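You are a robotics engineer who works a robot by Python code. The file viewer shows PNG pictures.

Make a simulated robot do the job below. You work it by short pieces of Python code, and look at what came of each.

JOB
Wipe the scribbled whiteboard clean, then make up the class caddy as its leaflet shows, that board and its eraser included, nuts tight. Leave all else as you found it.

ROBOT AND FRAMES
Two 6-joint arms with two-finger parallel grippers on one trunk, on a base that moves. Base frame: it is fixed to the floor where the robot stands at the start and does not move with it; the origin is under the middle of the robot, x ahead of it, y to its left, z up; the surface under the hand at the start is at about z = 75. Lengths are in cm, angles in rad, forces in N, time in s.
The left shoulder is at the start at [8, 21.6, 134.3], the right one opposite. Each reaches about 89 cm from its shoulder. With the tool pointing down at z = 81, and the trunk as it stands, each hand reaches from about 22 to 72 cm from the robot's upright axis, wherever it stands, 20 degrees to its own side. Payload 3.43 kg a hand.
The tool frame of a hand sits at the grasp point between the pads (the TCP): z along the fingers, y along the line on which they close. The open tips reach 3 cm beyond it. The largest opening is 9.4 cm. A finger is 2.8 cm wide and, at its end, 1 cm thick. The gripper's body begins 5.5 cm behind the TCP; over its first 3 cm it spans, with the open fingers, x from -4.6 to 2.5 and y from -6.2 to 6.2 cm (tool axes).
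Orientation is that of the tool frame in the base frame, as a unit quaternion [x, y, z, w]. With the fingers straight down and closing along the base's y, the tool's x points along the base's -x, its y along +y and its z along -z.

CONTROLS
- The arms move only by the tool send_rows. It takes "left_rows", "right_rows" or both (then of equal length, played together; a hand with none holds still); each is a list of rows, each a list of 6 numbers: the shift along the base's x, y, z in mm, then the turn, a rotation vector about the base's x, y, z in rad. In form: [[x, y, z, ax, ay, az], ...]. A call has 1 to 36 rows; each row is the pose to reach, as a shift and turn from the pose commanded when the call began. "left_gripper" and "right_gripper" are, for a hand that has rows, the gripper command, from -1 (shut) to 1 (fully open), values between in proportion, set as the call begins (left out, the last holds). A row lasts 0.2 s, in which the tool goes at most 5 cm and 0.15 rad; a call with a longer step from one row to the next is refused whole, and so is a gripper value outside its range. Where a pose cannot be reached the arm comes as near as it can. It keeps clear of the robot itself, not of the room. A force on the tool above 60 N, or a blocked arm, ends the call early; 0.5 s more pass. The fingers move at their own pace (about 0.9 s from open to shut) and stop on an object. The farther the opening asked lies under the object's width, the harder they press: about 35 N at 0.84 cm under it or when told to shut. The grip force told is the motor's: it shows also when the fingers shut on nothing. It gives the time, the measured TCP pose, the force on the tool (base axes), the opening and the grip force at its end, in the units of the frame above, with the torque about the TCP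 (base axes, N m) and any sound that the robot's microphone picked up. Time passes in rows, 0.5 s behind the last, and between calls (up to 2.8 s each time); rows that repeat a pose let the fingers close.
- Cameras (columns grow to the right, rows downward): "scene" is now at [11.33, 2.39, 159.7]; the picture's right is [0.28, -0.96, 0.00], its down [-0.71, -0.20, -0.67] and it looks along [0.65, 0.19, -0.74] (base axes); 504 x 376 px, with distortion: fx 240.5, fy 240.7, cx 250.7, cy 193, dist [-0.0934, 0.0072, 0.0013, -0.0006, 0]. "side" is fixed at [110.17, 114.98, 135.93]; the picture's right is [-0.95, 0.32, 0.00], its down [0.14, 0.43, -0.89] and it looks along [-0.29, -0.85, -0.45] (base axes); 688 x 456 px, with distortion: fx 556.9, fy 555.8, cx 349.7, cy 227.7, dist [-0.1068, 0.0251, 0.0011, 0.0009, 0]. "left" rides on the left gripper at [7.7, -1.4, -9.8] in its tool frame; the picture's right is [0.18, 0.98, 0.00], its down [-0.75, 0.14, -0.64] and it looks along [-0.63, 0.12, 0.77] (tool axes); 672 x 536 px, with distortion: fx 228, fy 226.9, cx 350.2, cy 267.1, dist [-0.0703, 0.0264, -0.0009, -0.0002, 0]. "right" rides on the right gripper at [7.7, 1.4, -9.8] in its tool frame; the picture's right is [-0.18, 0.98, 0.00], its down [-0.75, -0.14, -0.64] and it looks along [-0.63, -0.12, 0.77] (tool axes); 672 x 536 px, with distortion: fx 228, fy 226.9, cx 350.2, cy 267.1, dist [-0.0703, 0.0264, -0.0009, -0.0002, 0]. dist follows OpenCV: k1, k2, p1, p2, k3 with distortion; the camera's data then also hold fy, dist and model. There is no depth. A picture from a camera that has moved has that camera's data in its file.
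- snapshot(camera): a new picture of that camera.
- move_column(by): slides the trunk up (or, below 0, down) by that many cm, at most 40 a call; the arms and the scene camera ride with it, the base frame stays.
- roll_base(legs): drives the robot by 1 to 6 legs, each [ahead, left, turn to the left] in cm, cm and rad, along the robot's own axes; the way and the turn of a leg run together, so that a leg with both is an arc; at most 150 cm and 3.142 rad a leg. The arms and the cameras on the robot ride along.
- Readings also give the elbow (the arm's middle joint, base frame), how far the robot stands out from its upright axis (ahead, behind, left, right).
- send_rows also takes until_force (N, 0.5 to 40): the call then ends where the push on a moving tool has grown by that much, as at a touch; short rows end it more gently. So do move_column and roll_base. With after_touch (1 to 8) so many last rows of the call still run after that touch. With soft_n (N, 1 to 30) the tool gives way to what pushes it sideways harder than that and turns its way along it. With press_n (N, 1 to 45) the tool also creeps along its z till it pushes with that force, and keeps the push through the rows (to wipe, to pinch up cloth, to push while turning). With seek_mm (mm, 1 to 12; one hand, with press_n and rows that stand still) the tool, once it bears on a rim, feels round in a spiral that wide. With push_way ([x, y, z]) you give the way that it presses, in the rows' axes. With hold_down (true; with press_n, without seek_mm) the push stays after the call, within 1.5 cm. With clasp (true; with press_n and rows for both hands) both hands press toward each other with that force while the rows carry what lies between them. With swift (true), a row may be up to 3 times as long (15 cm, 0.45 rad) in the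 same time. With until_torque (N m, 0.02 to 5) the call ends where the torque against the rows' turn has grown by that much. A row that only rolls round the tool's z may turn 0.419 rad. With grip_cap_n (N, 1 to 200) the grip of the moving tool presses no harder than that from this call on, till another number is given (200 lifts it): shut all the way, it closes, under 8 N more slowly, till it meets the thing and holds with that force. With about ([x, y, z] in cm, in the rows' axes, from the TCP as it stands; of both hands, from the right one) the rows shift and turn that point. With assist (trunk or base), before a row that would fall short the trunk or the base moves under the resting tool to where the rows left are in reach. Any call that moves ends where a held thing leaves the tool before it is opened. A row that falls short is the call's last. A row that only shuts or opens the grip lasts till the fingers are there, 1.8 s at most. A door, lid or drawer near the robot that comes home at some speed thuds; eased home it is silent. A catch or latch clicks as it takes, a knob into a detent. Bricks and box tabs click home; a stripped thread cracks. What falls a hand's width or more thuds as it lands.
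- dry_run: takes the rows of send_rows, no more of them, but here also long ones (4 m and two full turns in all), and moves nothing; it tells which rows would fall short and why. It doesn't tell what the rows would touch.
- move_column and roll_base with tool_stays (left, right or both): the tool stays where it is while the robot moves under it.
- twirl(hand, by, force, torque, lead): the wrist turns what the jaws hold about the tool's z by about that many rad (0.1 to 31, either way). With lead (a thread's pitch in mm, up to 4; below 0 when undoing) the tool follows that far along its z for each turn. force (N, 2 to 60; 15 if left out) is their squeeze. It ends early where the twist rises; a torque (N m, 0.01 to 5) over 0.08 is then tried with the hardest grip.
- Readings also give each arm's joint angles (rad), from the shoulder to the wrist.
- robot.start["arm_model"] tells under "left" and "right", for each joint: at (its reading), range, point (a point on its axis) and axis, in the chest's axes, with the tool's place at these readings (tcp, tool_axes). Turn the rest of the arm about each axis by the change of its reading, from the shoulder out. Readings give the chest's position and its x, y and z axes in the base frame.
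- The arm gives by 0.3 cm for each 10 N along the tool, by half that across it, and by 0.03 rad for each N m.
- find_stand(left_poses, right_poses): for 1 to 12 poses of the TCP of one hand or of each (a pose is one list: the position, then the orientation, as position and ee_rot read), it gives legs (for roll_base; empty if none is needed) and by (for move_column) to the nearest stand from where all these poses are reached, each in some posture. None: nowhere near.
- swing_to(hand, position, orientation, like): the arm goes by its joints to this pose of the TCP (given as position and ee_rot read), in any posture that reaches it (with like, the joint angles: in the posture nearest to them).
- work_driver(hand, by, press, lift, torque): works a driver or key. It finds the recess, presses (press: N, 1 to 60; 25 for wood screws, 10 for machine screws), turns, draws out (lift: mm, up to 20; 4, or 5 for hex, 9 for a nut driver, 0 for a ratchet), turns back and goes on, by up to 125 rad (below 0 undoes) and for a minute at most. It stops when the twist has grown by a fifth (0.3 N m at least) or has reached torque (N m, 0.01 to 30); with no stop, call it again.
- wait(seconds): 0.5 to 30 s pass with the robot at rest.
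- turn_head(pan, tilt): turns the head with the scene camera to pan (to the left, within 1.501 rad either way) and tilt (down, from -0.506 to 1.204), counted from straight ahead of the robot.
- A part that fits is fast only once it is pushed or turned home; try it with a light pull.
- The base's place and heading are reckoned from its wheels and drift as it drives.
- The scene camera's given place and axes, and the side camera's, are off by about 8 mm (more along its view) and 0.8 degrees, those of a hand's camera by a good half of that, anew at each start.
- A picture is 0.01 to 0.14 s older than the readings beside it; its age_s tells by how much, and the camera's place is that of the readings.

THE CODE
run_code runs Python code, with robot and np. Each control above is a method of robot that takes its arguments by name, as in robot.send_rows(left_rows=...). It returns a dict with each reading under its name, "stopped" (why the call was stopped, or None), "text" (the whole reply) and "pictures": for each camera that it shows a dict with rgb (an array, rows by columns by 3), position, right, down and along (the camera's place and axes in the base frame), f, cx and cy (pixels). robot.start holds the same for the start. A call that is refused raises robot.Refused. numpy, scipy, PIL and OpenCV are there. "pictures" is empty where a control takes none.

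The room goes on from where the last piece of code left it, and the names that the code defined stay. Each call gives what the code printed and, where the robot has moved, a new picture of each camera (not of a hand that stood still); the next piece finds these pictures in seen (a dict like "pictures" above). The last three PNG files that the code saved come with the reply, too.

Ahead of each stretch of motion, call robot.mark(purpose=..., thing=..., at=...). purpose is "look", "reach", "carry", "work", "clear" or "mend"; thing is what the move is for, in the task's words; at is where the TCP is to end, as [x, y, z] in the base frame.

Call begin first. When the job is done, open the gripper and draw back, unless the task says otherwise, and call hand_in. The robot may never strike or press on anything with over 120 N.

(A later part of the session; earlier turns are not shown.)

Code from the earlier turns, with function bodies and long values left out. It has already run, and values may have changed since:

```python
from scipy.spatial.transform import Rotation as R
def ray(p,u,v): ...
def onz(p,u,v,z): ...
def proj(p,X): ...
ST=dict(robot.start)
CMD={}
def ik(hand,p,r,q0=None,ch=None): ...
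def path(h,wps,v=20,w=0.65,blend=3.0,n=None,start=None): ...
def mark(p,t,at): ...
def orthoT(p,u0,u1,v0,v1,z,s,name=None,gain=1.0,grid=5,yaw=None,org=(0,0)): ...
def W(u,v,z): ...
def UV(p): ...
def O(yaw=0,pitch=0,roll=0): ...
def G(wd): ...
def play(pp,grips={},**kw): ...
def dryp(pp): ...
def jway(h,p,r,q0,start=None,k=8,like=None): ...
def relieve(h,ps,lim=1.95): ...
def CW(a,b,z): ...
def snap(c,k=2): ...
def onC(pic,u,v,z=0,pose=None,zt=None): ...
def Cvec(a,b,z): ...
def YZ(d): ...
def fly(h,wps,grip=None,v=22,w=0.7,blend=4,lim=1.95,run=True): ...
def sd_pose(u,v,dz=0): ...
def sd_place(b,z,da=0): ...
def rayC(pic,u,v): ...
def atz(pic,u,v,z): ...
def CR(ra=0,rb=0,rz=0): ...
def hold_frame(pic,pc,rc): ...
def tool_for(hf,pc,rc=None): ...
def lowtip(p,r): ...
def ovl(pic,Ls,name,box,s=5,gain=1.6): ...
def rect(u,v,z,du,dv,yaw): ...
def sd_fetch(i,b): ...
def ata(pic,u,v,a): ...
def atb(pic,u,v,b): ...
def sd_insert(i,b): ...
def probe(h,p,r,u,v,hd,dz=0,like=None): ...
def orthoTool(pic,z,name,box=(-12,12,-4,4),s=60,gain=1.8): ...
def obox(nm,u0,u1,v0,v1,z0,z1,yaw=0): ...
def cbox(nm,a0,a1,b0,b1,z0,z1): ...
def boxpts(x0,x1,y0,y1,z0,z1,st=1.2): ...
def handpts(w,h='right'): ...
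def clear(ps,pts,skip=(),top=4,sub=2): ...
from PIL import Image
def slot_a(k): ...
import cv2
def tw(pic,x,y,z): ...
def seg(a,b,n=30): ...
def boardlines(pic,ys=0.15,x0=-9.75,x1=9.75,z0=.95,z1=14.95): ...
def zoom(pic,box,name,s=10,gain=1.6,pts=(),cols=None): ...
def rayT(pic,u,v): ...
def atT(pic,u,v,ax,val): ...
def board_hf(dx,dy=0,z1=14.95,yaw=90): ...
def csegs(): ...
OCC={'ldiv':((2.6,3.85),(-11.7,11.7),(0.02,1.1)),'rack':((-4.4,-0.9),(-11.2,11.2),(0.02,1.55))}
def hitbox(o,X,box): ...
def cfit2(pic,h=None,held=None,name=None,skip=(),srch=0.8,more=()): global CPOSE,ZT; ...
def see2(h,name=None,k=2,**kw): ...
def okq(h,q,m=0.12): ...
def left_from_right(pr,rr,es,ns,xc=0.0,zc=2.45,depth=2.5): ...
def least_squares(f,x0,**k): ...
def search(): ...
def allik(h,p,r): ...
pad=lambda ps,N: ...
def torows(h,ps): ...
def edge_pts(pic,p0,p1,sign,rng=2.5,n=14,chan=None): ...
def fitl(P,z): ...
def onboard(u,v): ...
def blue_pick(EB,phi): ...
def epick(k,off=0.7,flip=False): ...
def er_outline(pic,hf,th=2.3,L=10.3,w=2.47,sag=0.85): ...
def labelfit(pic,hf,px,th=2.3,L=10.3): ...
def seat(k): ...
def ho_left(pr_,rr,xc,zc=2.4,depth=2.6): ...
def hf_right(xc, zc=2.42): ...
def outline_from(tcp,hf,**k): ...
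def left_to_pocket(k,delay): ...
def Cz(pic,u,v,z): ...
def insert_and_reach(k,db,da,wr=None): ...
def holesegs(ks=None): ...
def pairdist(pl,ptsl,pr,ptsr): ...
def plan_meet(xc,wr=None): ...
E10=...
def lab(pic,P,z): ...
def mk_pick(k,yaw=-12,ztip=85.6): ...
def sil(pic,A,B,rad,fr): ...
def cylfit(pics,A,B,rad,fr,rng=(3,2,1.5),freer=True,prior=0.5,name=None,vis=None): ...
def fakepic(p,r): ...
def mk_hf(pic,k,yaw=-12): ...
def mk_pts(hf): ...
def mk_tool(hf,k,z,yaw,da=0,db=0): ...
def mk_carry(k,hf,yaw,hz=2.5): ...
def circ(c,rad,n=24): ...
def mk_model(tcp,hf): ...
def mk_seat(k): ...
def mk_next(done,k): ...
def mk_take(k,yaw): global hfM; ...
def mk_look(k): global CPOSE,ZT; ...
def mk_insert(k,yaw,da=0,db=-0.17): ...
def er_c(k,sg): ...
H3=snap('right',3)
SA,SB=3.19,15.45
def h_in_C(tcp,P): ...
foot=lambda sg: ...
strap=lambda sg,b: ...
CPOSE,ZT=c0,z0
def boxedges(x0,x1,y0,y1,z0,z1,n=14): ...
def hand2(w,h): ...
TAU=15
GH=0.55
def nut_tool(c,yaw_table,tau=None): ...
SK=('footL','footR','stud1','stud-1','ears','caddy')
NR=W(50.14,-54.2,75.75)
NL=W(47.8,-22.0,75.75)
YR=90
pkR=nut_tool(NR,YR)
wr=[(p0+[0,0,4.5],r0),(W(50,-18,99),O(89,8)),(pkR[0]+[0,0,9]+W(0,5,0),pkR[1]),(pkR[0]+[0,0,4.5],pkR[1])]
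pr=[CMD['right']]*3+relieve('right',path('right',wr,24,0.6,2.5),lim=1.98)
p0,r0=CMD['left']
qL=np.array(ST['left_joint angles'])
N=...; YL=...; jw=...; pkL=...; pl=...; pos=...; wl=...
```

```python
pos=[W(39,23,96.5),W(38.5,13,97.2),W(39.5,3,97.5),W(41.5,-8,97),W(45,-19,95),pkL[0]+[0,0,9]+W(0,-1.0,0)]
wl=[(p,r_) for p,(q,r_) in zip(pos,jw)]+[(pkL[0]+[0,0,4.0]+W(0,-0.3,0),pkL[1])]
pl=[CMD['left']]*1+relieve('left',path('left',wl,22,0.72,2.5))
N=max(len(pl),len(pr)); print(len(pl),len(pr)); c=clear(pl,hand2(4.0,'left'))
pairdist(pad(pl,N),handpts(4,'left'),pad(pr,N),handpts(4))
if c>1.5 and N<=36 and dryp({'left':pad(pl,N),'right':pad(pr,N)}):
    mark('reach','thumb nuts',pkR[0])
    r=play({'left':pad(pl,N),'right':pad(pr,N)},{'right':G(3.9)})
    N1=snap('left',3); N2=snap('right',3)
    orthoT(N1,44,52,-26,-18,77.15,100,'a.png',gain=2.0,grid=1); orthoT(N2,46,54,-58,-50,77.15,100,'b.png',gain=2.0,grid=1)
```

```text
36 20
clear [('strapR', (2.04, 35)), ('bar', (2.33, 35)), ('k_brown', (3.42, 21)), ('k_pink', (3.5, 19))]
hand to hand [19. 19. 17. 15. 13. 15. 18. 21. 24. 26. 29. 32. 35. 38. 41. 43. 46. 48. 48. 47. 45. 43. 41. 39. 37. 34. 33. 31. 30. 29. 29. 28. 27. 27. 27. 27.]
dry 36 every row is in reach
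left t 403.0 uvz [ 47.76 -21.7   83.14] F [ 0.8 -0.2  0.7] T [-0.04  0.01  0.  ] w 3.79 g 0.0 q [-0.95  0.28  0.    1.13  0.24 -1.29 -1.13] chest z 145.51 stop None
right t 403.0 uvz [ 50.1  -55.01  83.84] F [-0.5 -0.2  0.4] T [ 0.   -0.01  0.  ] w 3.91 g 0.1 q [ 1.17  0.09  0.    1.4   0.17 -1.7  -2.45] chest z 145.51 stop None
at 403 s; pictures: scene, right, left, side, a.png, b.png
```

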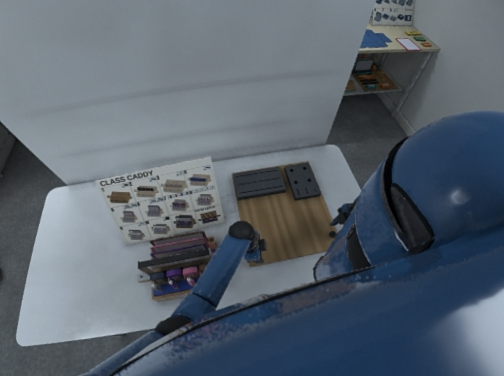

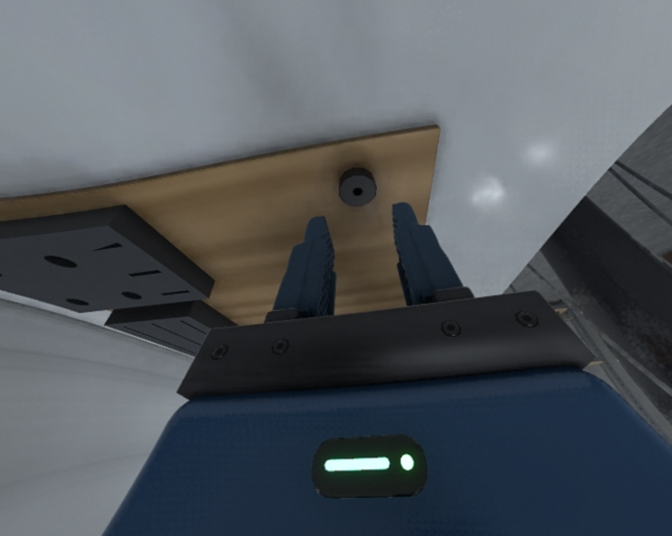

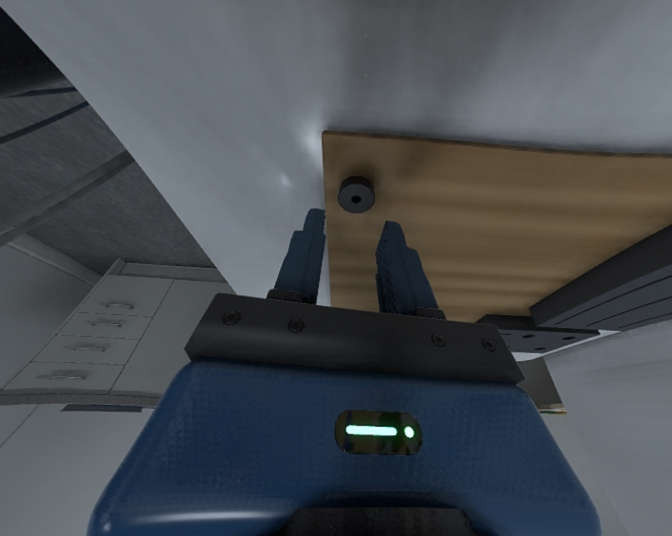

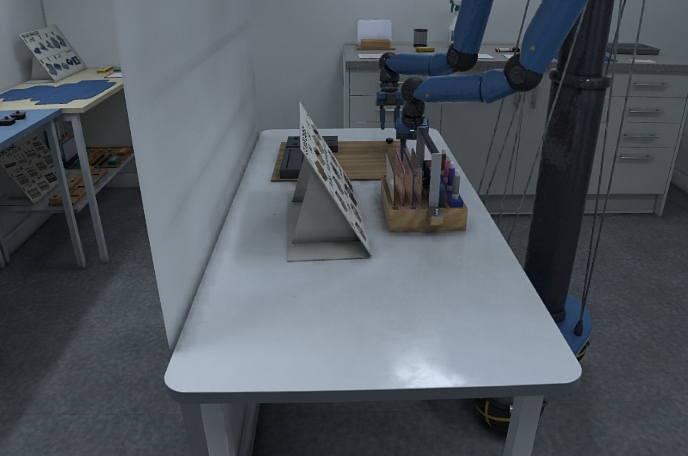

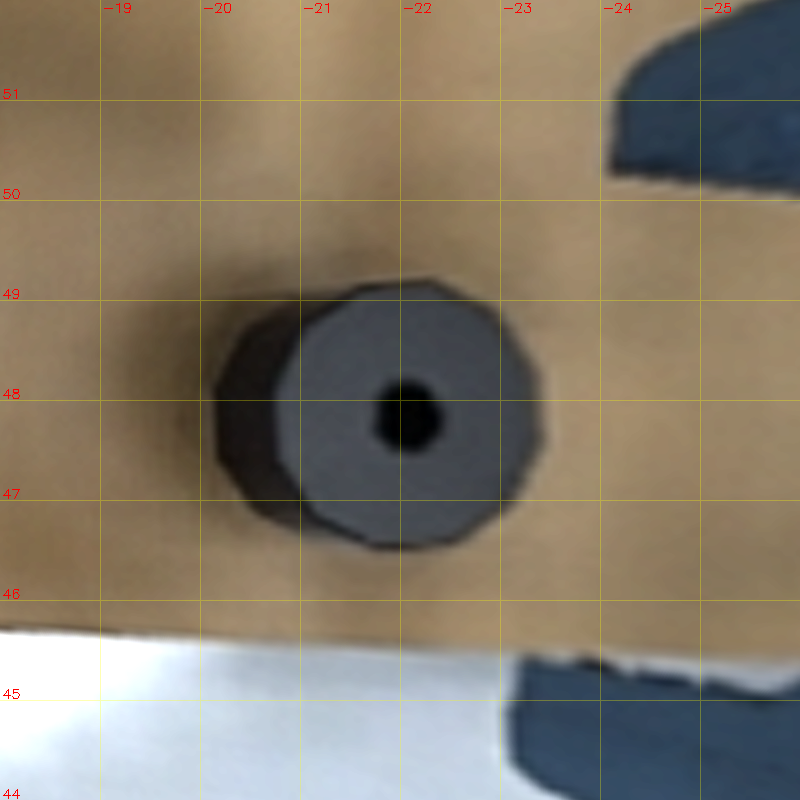

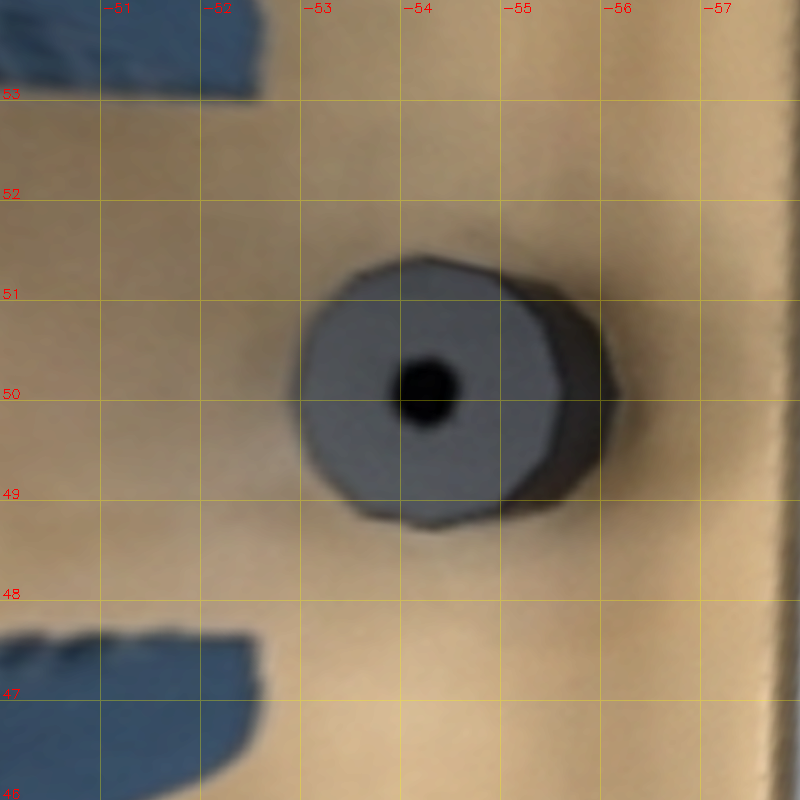

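```python
ps={}
for c in ['scene','side','left','right']:
    ps[c]=snap(c)
Image.fromarray(cv2.resize(ps['side']['rgb'],None,fx=2,fy=2,interpolation=cv2.INTER_CUBIC)).save('a.png')
Image.fromarray(np.hstack([ps['left']['rgb'],ps['right']['rgb']])).save('b.png')
Image.fromarray(cv2.resize(ps['scene']['rgb'],None,fx=3,fy=3,interpolation=cv2.INTER_CUBIC)).save('c.png')
print(TAU,GH)
```

```text
15 0.55
at 403 s; pictures: a.png, b.png, c.png
```

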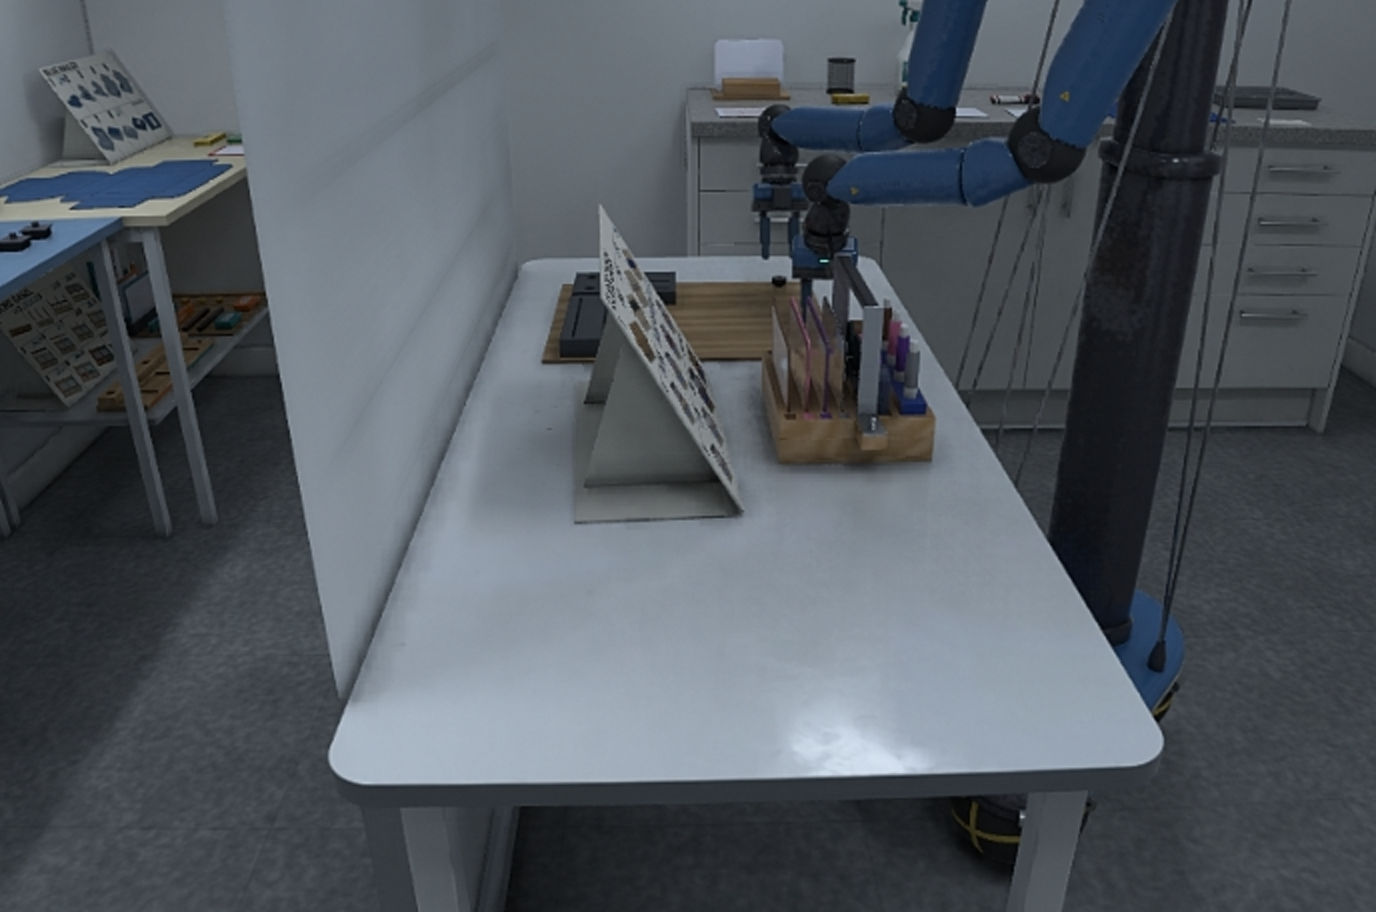

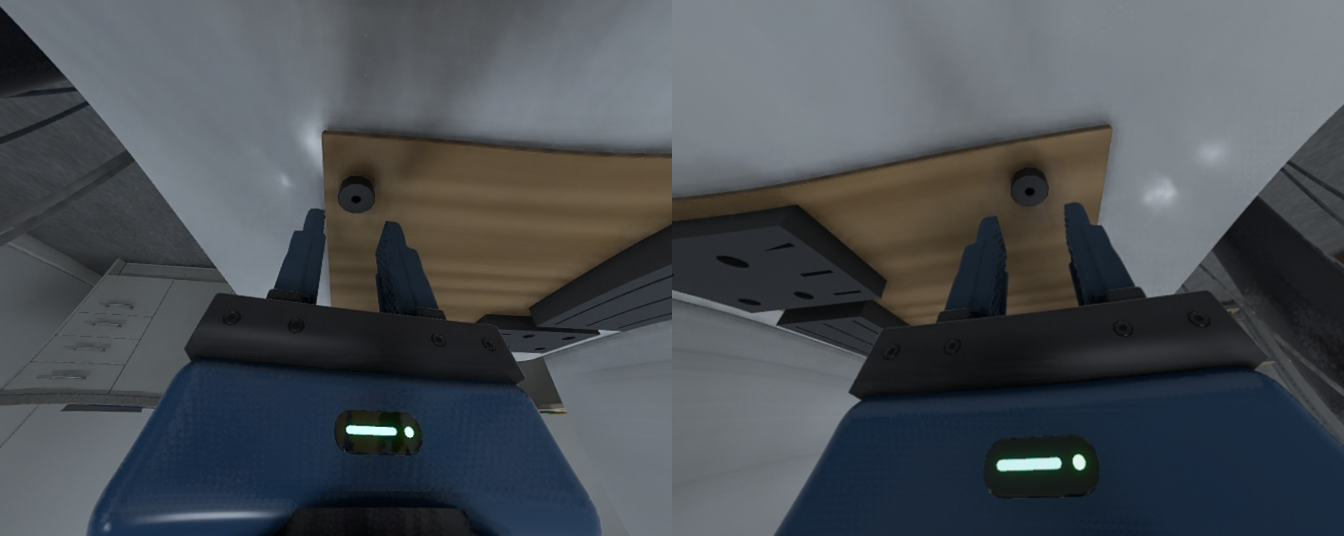

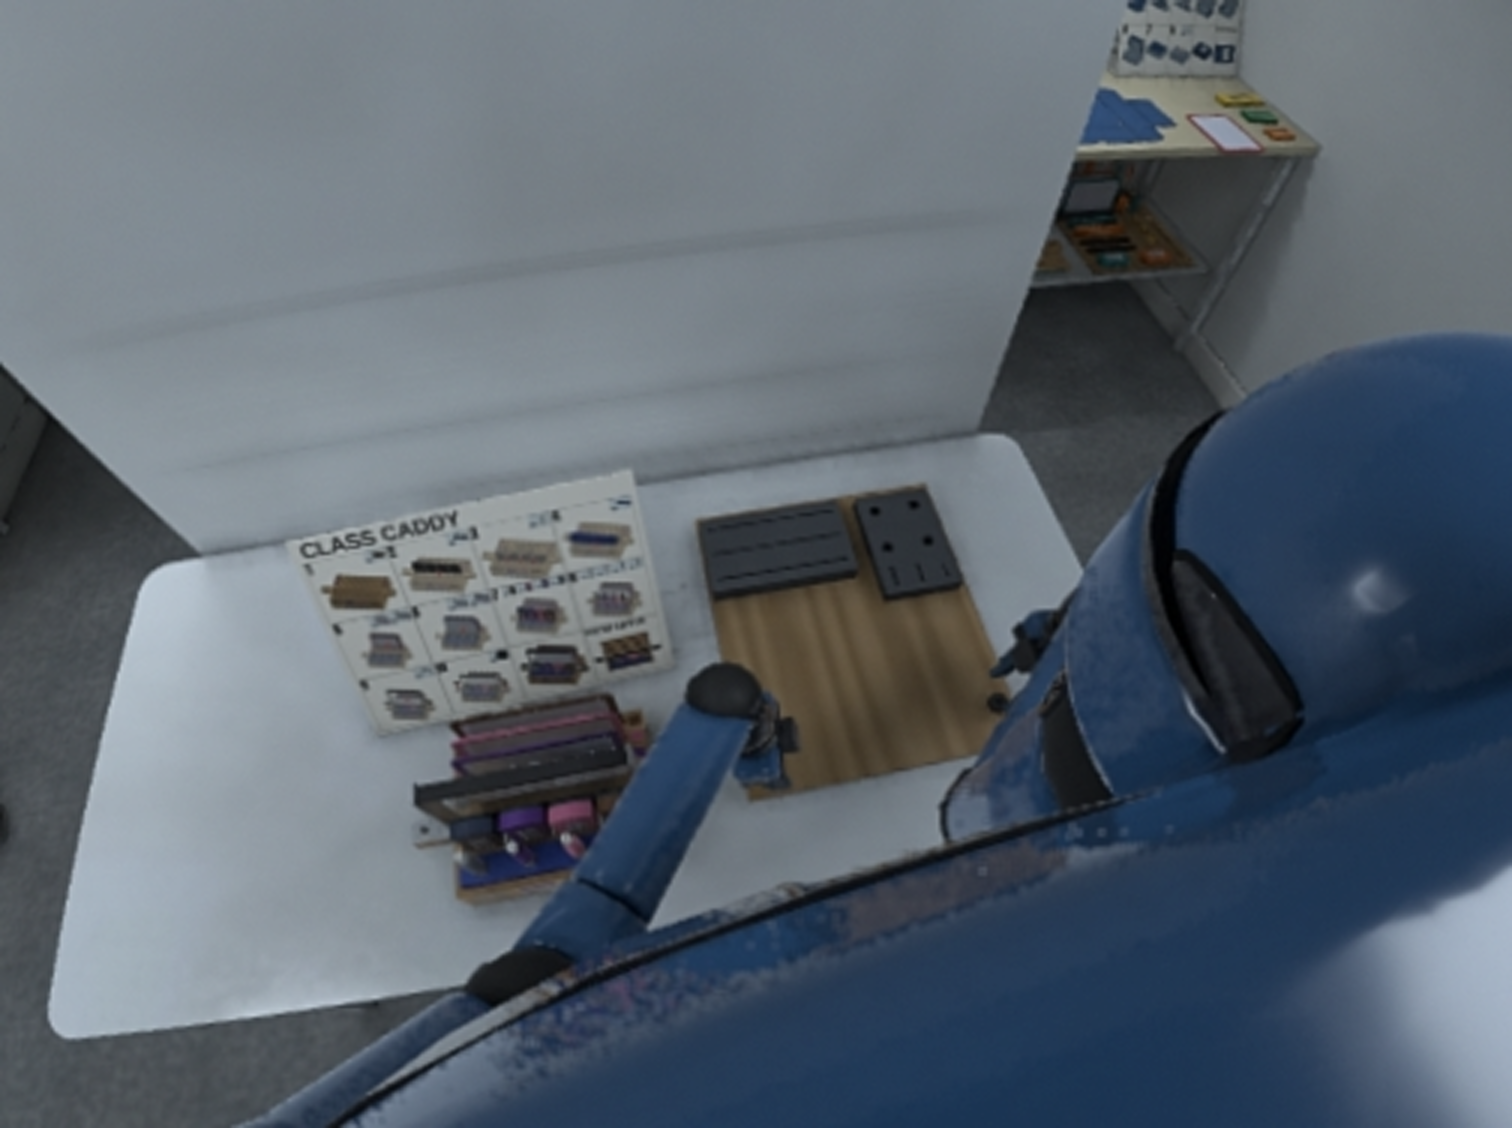

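```python
NL=W(47.85,-22.08,75.75); NR=W(50.08,-54.25,75.75)
ims=[]
for c,N_ in(('left',NL),('right',NR)):
    p=ps[c]; u,v=proj(p,N_+[0,0,.7])[0]; u=int(u);v=int(v)
    ims.append(zoom(p,(u-30,v-30,u+30,v+30),None,s=11,gain=2.5,pts=[circ(N_+[0,0,1.4],1.35),circ(N_,1.35),circ(N_+[0,0,1.4],.35,10)]))
Image.fromarray(np.hstack(ims)).save('a.png')
pkL=nut_tool(NL,-100); pkR=nut_tool(NR,90)
print(UV(pkL[0]),UV(pkR[0]), UV(CMD['left'][0]),UV(CMD['right'][0]))
pl=path('left',[(pkL[0]+[0,0,1.8],pkL[1]),pkL],v=5,blend=1); pr=path('right',[(pkR[0]+[0,0,1.8],pkR[1]),pkR],v=5,blend=1)
clear(pl,hand2(3.8,'left')); clear(pr,hand2(3.9,'right'))
N=max(len(pl),len(pr)); print(N)
dryp({'left':pad(pl,N),'right':pad(pr,N)})
```

```text
[ 47.965 -21.43   79.198] [ 50.08  -54.91   79.198] [ 47.797 -21.684  83.153] [ 50.119 -54.913  83.757]
clear [('tray', (0.14, 5)), ('table', (0.89, 5)), ('strapR', (1.82, 3)), ('stud-1', (2.13, 5))]
clear [('tray', (0.14, 6)), ('table', (0.89, 6)), ('block', (15.36, 6)), ('brack', (23.39, 6))]
7
dry 7 every row is in reach
at 403 s; pictures: scene, side, a.png
```

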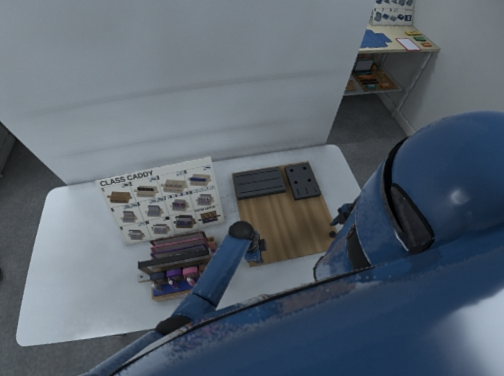

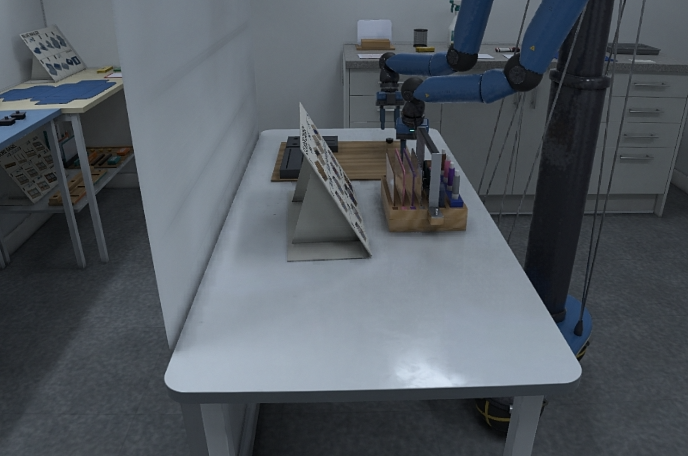

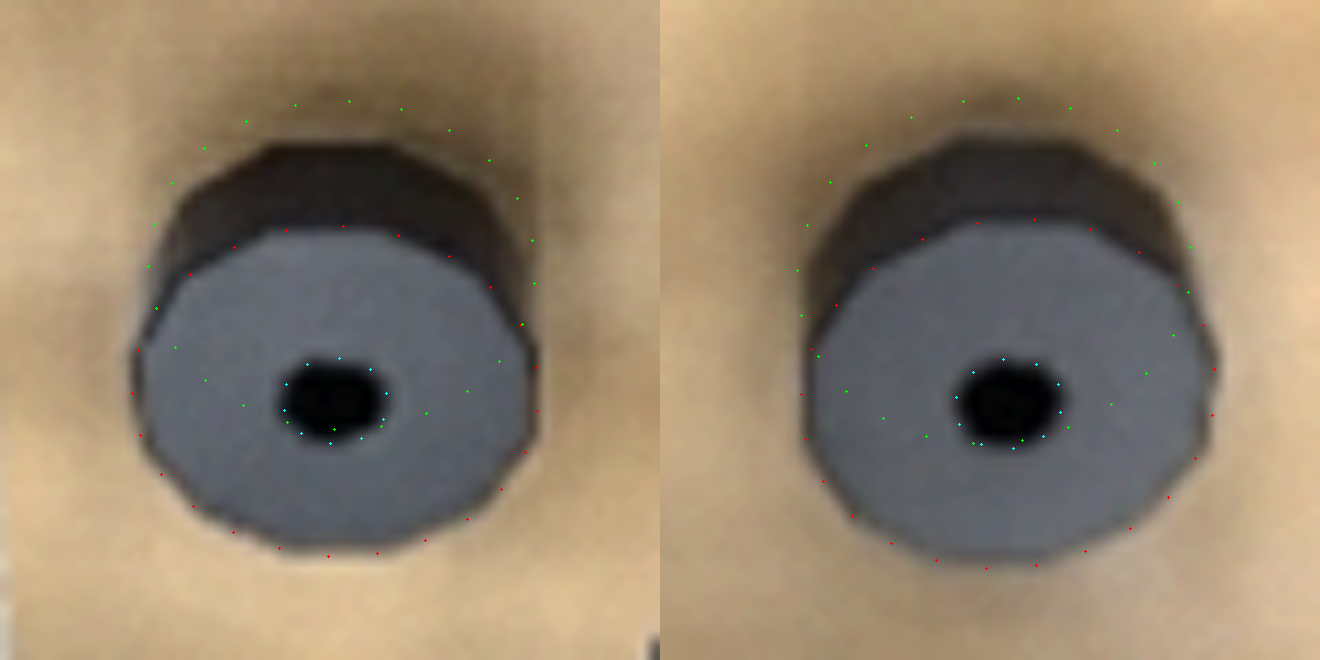

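```python
N1a,N2a=ps['left'],ps['right']
mark('reach','thumb nuts',pkL[0])
r=play({'left':pad(pl,N),'right':pad(pr,N)},until_force=6)
N1b=snap('left'); N2b=snap('right')
ims=[]
for p,N_ in((N1b,NL),(N2b,NR)):
    u,v=proj(p,N_+[0,0,.7])[0]; u=int(u);v=int(v)
    ims.append(zoom(p,(u-55,v-45,u+55,v+45),None,s=7,gain=2.5,pts=[circ(N_+[0,0,1.4],1.35),circ(N_,1.35),circ(N_+[0,0,1.4],.35,10)]))
Image.fromarray(np.hstack(ims)).save('a.png')
```

```text
left t 405.6 uvz [ 48.01 -21.53  79.28] F [0.1 0.8 0.5] T [-0.03 -0.01  0.03] w 3.79 g 0.0 q [-0.95  0.33  0.    0.92  0.26 -1.14 -1.17] chest z 145.51 stop None
right t 405.6 uvz [ 50.05 -54.94  79.25] F [ 0.6  1.4 -0.2] T [-0.    0.01  0.02] w 3.91 g 0.0 q [ 1.18  0.13  0.    1.2   0.16 -1.54 -2.49] chest z 145.51 stop None
at 406 s; pictures: scene, right, left, side, a.png
```

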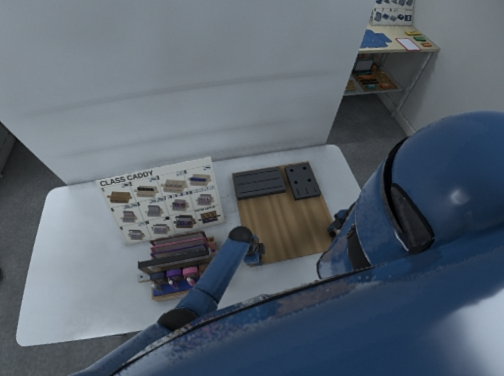

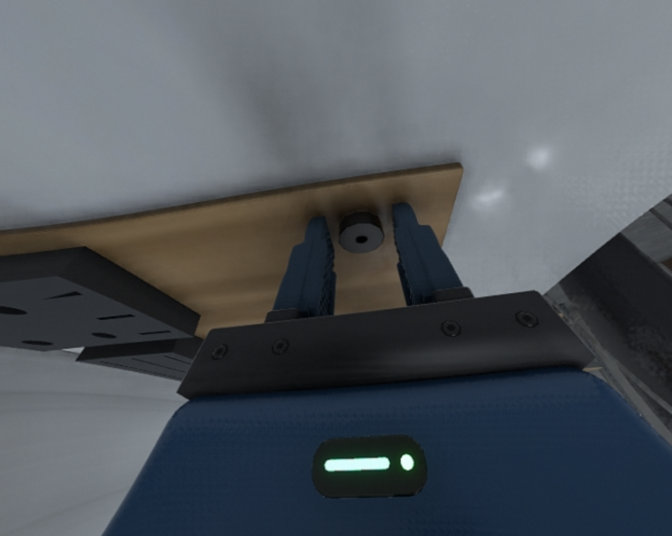

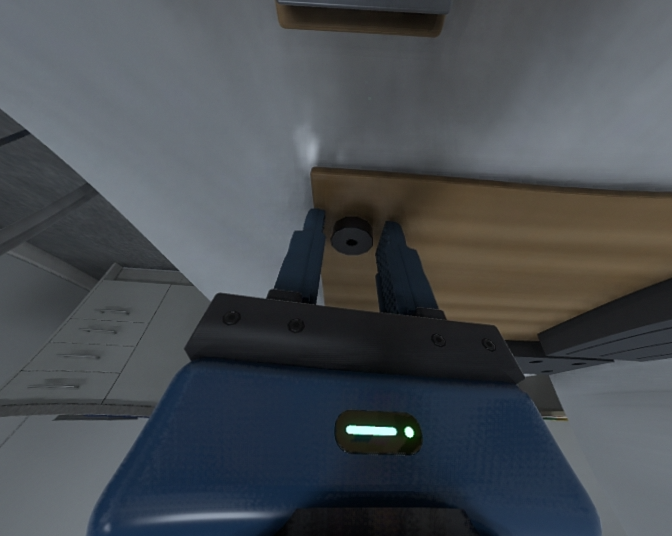

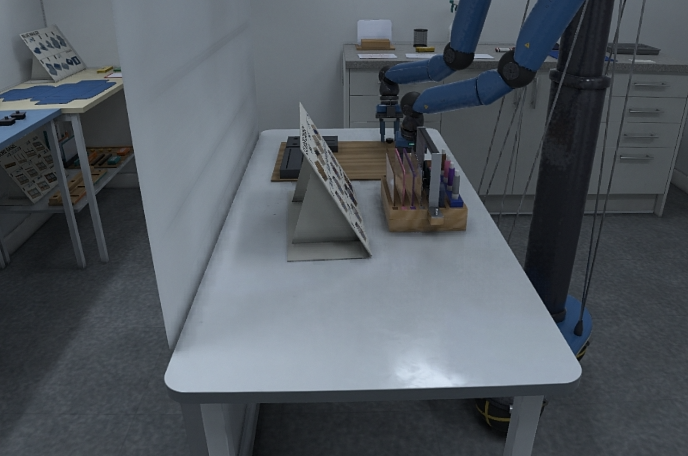

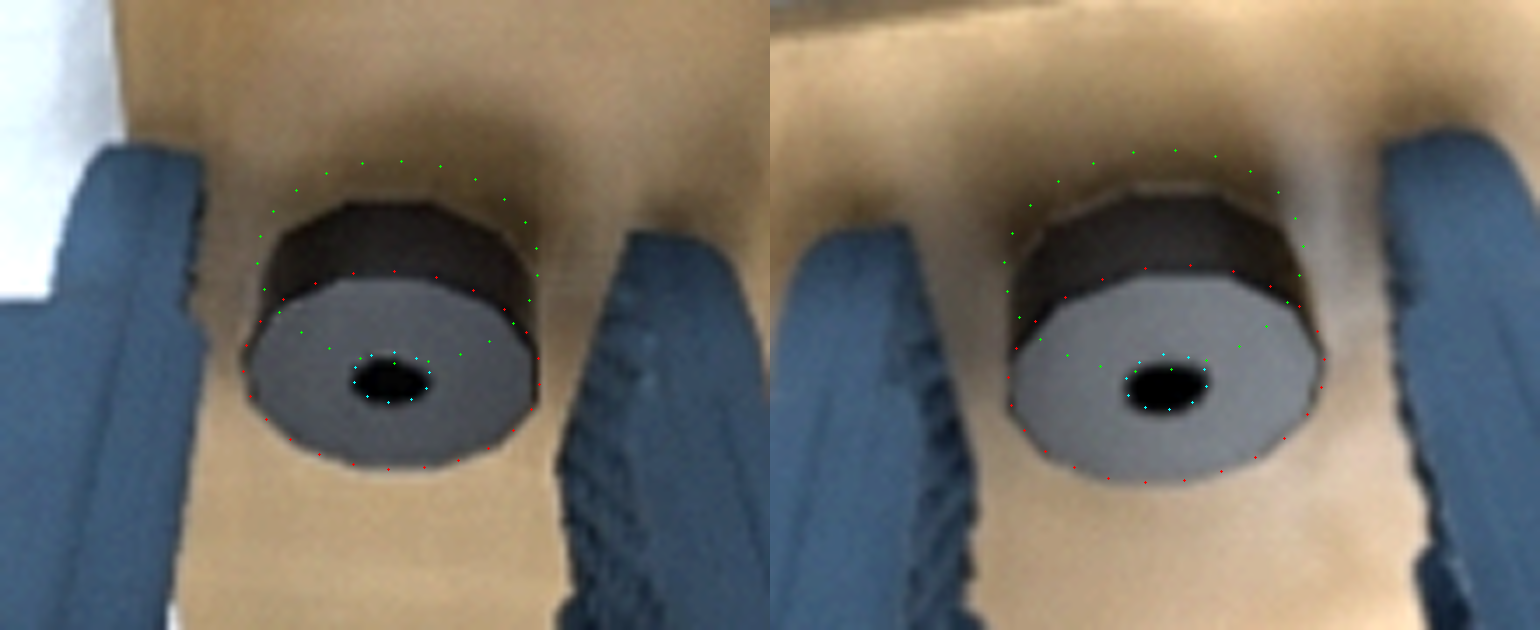

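```python
def holepix(p,guess):
    u,v=proj(p,guess)[0]; x0,y0=int(round(u))-8,int(round(v))-6
    g=p['rgb'][y0:y0+13,x0:x0+17].astype(float).mean(2); bg=np.percentile(g,70); lo=g.min()
    w_=np.clip((bg-g)/(bg-lo)-0.25,0,None); yy,xx=np.mgrid[0:13,0:17]
    return x0+(w_*xx).sum()/w_.sum(), y0+(w_*yy).sum()/w_.sum()
def tri2(obs):
    A=np.zeros((3,3));b=np.zeros(3)
    for p,(u,v) in obs:
        o,d=ray(p,u,v); d=d/np.linalg.norm(d); M=np.eye(3)-np.outer(d,d); A+=M; b+=M@o
    return np.linalg.solve(A,b)
for ps_,N_ in(((N1a,N1b),NL),((N2a,N2b),NR)):
    ob=[(p,holepix(p,N_+[0,0,1.4])) for p in ps_]; X=tri2(ob); print([np.round(o[1],2) for o in ob],UV(X).round(2),[ (proj(p,X)[0]-o).round(2) for p,o in ob])
sd=ps['side']; u,v=proj(sd,NR)[0]; print(u,v)
zoom(sd,(int(u)-20,int(v)-20,int(u)+20,int(v)+12),'a.png',s=24,gain=1.8)
```

```text
[array([355.75, 198.99]), array([351.21, 242.16])] [ 47.84 -21.92  77.34] [array([0.04, 0.  ]), array([-0.05, -0.01])]
[array([357.22, 191.25]), array([361.02, 239.02])] [ 50.08 -54.41  77.36] [array([-0.1 ,  0.01]), array([ 0.13, -0.01])]
387.94834449898474 134.50915442206997
at 406 s; pictures: a.png
```

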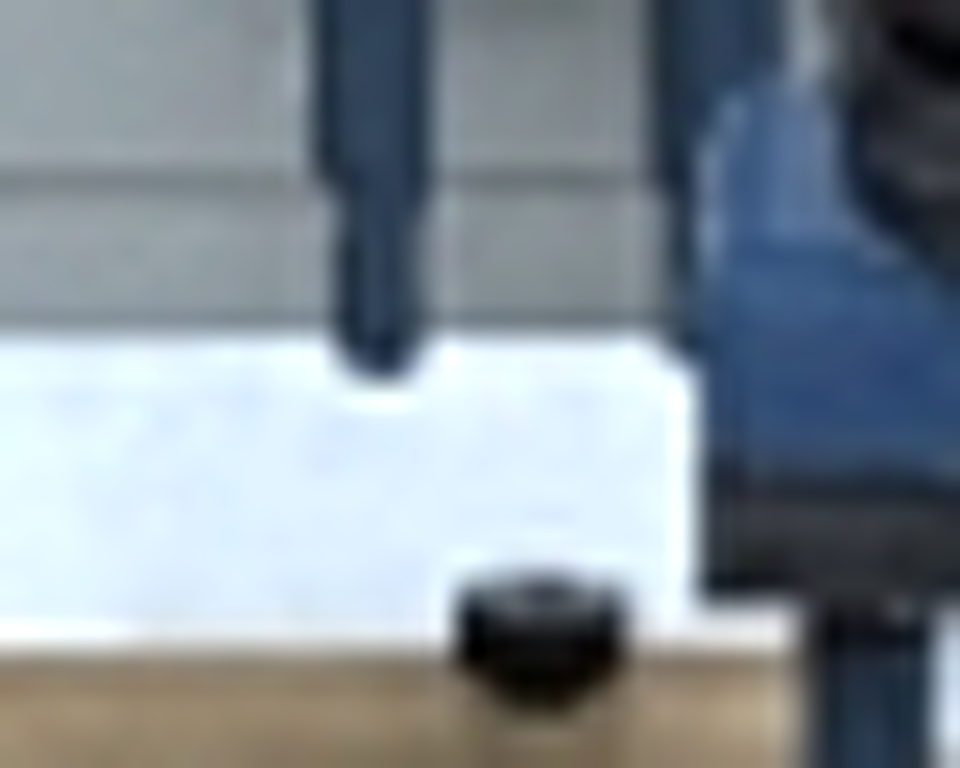

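```python
NLt=W(47.84,-21.92,77.34); NRt=W(50.08,-54.41,77.36)
for h,X in(('left',NLt),('right',NRt)):
    p,r_=CMD[h]; print(h,r_.inv().apply(X-p).round(2))
r=play({'left':[CMD['left']],'right':[CMD['right']]},{'left':-1,'right':-1},grip_cap_n=200)
N1c=snap('left'); N2c=snap('right')
ims=[]
for p,X in((N1c,NLt),(N2c,NRt)):
    u,v=proj(p,X-[0,0,.7])[0]; u=int(u);v=int(v)
    ims.append(zoom(p,(u-55,v-45,u+55,v+45),None,s=7,gain=2.5,pts=[circ(X,1.35),circ(X-[0,0,.95],1.35),circ(X,.35,10)]))
    hp=holepix(p,X); print(hp,UV(onz(p,*hp,X[2])).round(2))
Image.fromarray(np.hstack(ims)).save('a.png')
```

```text
left [ 0.   -0.03  1.93]
right [-0.01 -0.04  1.89]
left t 406.4 uvz [ 48.03 -21.54  79.32] F [-0.   0.1  0. ] T [-0.02 -0.01  0.01] w 2.62 g 35.1 q [-0.95  0.33  0.    0.92  0.26 -1.14 -1.17] chest z 145.51 stop None
right t 406.4 uvz [ 50.07 -54.94  79.22] F [-0.2  1.  -0.6] T [-0.    0.01 -0.02] w 2.67 g 35.1 q [ 1.18  0.13  0.    1.2   0.16 -1.54 -2.49] chest z 145.51 stop None
(np.float64(351.18531196514704), np.float64(242.62688657227324)) [ 47.84 -22.    77.34]
(np.float64(361.9308583106267), np.float64(239.56386239782017)) [ 50.03 -54.37  77.36]
at 406 s; pictures: scene, right, left, side, a.png
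```

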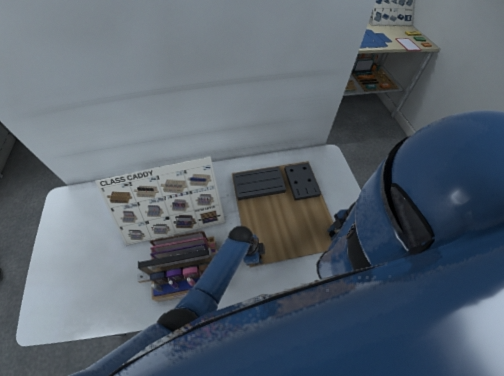

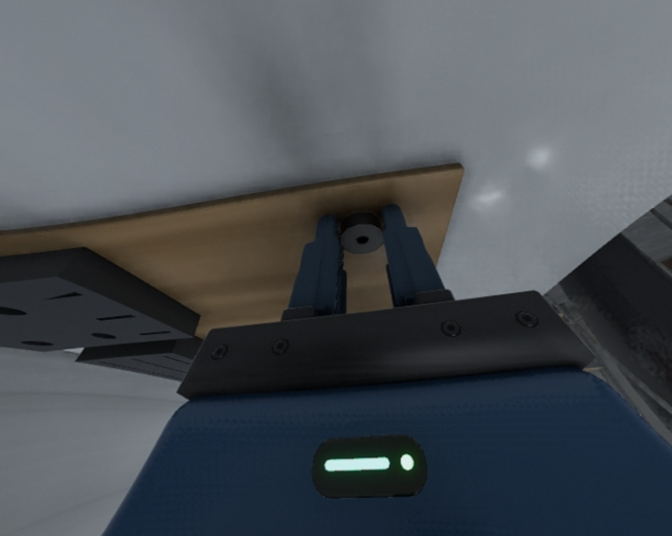

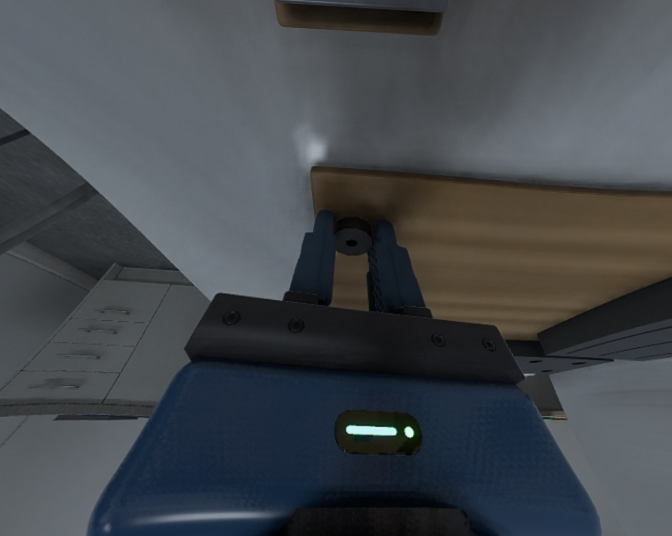

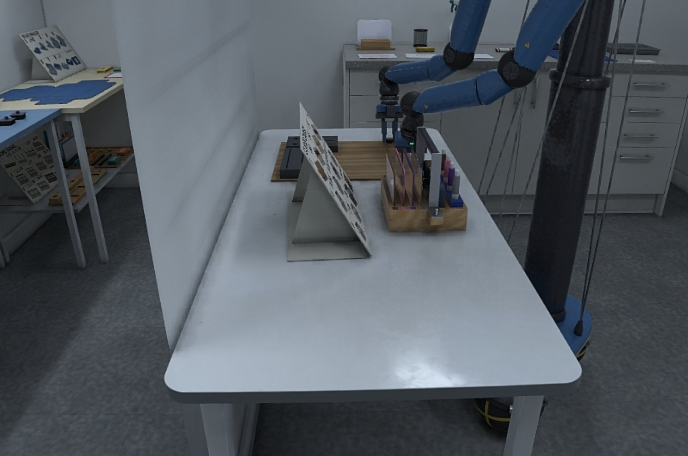

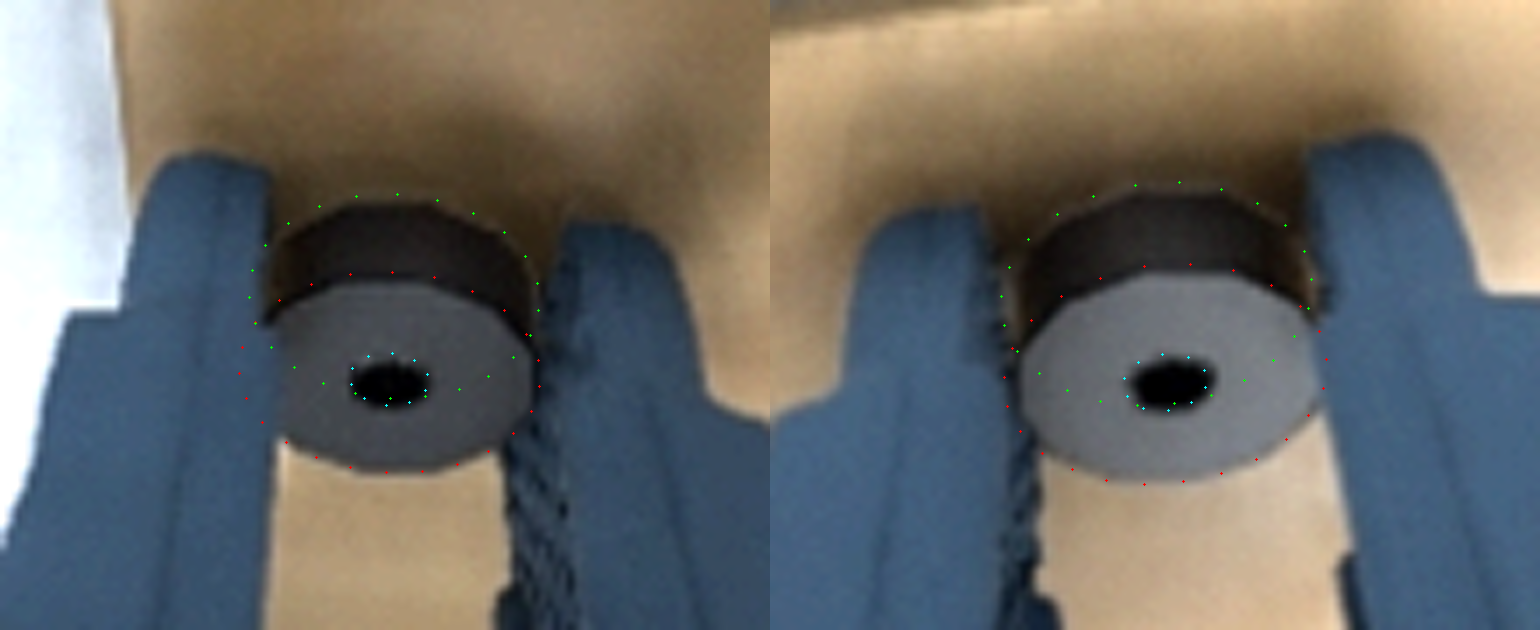

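```python
NUT={}
for h,p,X in(('left',N1c,NLt),('right',N2c,NRt)):
    P=onz(p,*holepix(p,X),X[2]); tp,tr=p['tcp']
    NUT[h]=dict(top=tr.inv().apply(P-tp),ax=tr.inv().apply([0,0,1])); print(h,NUT[h])
NH=1.6
def ntool(h,bot,yaw):
    "tool pose that puts the held nut's bottom centre at bot, axis upright, tool yawed (table frame)"
    r_=O(yaw,15); a=r_.apply(NUT[h]['ax']); cr=np.cross(a,[0,0,1]); r_=R.from_rotvec(cr)*r_
    return np.array(bot)+[0,0,NH]-r_.apply(NUT[h]['top']),r_
SL=W(*UV(CW(3.22,15.45,1.77))); SR=CW(3.22,-15.45,1.77); print(UV(SL),UV(SR))
for h,S,y0 in(('left',SL,-90),('right',SR,90)):
    for dz in(4,0,-1.49):
        for dy in(-65,-60,-55,0,55,60,65):
            ps_=[ntool(h,S+[0,0,dz],y0+CPOSE[2]+dy)]
            print(h,dz,dy,end=' '); clear(ps_,hand2(3.5,h),skip=SK,top=2)
```

```text
left {'top': array([-0.062, -0.019,  1.966]), 'ax': array([-0.259, -0.   , -0.966])}
right {'top': array([-0.055,  0.007,  1.885]), 'ax': array([-0.259,  0.001, -0.966])}
[48.774 21.141 82.725] [47.982 -9.749 82.725]
left 4 -65 clear [('strapL', (0.42, 0)), ('bar', (1.07, 0))]
left 4 -60 clear [('strapL', (0.48, 0)), ('bar', (1.26, 0))]
left 4 -55 clear [('strapL', (0.57, 0)), ('bar', (1.49, 0))]
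left 4 0 clear [('strapL', (2.38, 0)), ('p_blue', (3.26, 0))]
left 4 55 clear [('strapL', (0.6, 0)), ('bar', (1.51, 0))]
left 4 60 clear [('strapL', (0.52, 0)), ('bar', (1.28, 0))]
left 4 65 clear [('strapL', (0.46, 0)), ('bar', (1.1, 0))]
left 0 -65 clear [('strapL', (0.19, 0)), ('bar', (0.75, 0))]
left 0 -60 clear [('strapL', (0.48, 0)), ('bar', (1.08, 0))]
left 0 -55 clear [('strapL', (0.57, 0)), ('bar', (1.43, 0))]
left 0 0 clear [('strapL', (1.66, 0)), ('bar', (1.93, 0))]
left 0 55 clear [('strapL', (0.6, 0)), ('p_blue', (1.19, 0))]
left 0 60 clear [('strapL', (0.52, 0)), ('bar', (1.09, 0))]
left 0 65 clear [('strapL', (0.18, 0)), ('bar', (0.76, 0))]
left -1.49 -65 clear [('strapL', (0.19, 0)), ('bar', (1.13, 0))]
left -1.49 -60 clear [('strapL', (0.48, 0)), ('div', (1.17, 0))]
left -1.49 -55 clear [('strapL', (0.57, 0)), ('div', (1.19, 0))]
left -1.49 0 clear [('strapL', (1.66, 0)), ('bar', (2.09, 0))]
left -1.49 55 clear [('strapL', (0.6, 0)), ('p_blue', (1.19, 0))]
left -1.49 60 clear [('strapL', (0.52, 0)), ('p_blue', (1.1, 0))]
left -1.49 65 clear [('strapL', (0.18, 0)), ('p_blue', (1.04, 0))]
right 4 -65 clear [('strapR', (0.43, 0)), ('bar', (1.08, 0))]
right 4 -60 clear [('strapR', (0.49, 0)), ('bar', (1.28, 0))]
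right 4 -55 clear [('strapR', (0.58, 0)), ('bar', (1.5, 0))]
right 4 0 clear [('strapR', (2.35, 0)), ('p_brown', (2.97, 0))]
right 4 55 clear [('strapR', (0.56, 0)), ('bar', (1.49, 0))]
right 4 60 clear [('strapR', (0.48, 0)), ('bar', (1.27, 0))]
right 4 65 clear [('strapR', (0.42, 0)), ('bar', (1.06, 0))]
right 0 -65 clear [('strapR', (0.16, 0)), ('bar', (0.75, 0))]
right 0 -60 clear [('strapR', (0.49, 0)), ('p_brown', (0.86, 0))]
right 0 -55 clear [('strapR', (0.58, 0)), ('p_brown', (0.94, 0))]
right 0 0 clear [('strapR', (1.64, 0)), ('bar', (1.91, 0))]
right 0 55 clear [('strapR', (0.56, 0)), ('bar', (1.42, 0))]
right 0 60 clear [('strapR', (0.48, 0)), ('bar', (1.09, 0))]
right 0 65 clear [('strapR', (0.16, 0)), ('bar', (0.74, 0))]
right -1.49 -65 clear [('strapR', (0.16, 0)), ('p_brown', (0.82, 0))]
right -1.49 -60 clear [('strapR', (0.49, 0)), ('p_brown', (0.86, 0))]
right -1.49 -55 clear [('strapR', (0.58, 0)), ('p_brown', (0.94, 0))]
right -1.49 0 clear [('strapR', (1.64, 0)), ('bar', (2.08, 0))]
right -1.49 55 clear [('strapR', (0.56, 0)), ('div', (1.14, 0))]
right -1.49 60 clear [('strapR', (0.48, 0)), ('div', (1.13, 0))]
right -1.49 65 clear [('strapR', (0.16, 0)), ('bar', (1.11, 0))]
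at 406 s; pictures: none, as the robot has not moved
```

```python
Y0={'left':-90+CPOSE[2],'right':90+CPOSE[2]}
SL=SL+W(0,-0.15,0)-W(0,0,0)
hvL=ntool('left',SL+[0,0,4.5]+Cvec(0,0.8,0),Y0['left']+50); hvR=ntool('right',SR+[0,0,4.5]+Cvec(0,-0.8,0),Y0['right']+50)
print(UV(hvL[0]),UV(hvR[0]))
rl=CMD['left'][1]; p0=CMD['left'][0]
wl=[(p0+[0,0,9]+W(0,-0.3,0)-W(0,0,0),rl),(W(45,-19.6,95),rl),(W(41.5,-8,97),rl),(W(39.5,3,97.5),rl),(W(38.8,13,97.2),O(-90,15)),(W(40,22.5,96),O(-65,15)),(W(45,24.5,94),hvL[1]),hvL]
pl=path('left',wl,v=18,blend=3)
held=lambda h: NUT[h]['top']+R.from_rotvec(np.cross([0,0,1],NUT[h]['ax'])/np.linalg.norm(np.cross([0,0,1],NUT[h]['ax']))*np.arccos(NUT[h]['ax'][2])).apply(np.r_[circ(np.array([0,0,-.95]),1.35),circ(np.array([0,0,-1.6]),.7)])
HL=np.r_[hand2(2.65,'left'),held('left')]; HR=np.r_[hand2(2.65,'right'),held('right')]
clear(pl,HL,skip=('tray','table'),top=6)
p0=CMD['right'][0]; rr=CMD['right'][1]
wr=[(p0+[0,0,6],rr),(W(48.5,-40,90),O(105,15)),(W(46.8,-20,91.5),O(130,15)),hvR]
pr=path('right',wr,v=14,blend=3); print(len(pl),len(pr))
pr=[CMD['right']]*max(0,len(pl)-len(pr)+1)+pr
N=max(len(pl),len(pr)); pl=pad(pl,N); pr=pad(pr,N)
clear(pr,HR,skip=('tray','table'),top=6); pairdist(pl,HL[::3],pr,HR[::3])
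dryp({'left':pl,'right':pr})
```

```text
[48.381 22.182 90.708] [ 48.373 -10.901  90.631]
clear [('strapL', (1.69, 23)), ('strapR', (1.86, 0)), ('bar', (2.25, 1)), ('stud-1', (3.03, 0)), ('p_blue', (3.08, 23)), ('p_brown', (3.16, 0))]
24 21
clear [('strapR', (1.8, 24)), ('bar', (2.52, 24)), ('p_brown', (3.04, 24)), ('s_plain', (3.7, 24)), ('stud-1', (4.47, 24)), ('s_purple', (4.87, 24))]
hand to hand [28. 28. 28. 28. 30. 32. 34. 36. 37. 38. 39. 40. 41. 42. 43. 43. 43. 43. 41. 39. 36. 33. 29. 26. 26.]
dry 25 right hand would fall short: row 15, 16, 17, 18, 19, 20, 21, 22 (row 15: the arm would meet the robot's body; short by 1.0 cm and 0.017 rad; no clear posture reaches the last pose from here; it does with the base -7.1 cm ahead and 7.1 to the left; with assist the robot looks for a place from which the rows are in reach)
(h, p, r, q0, start=None, k=8, like=None)
at 406 s; pictures: scene, side
```

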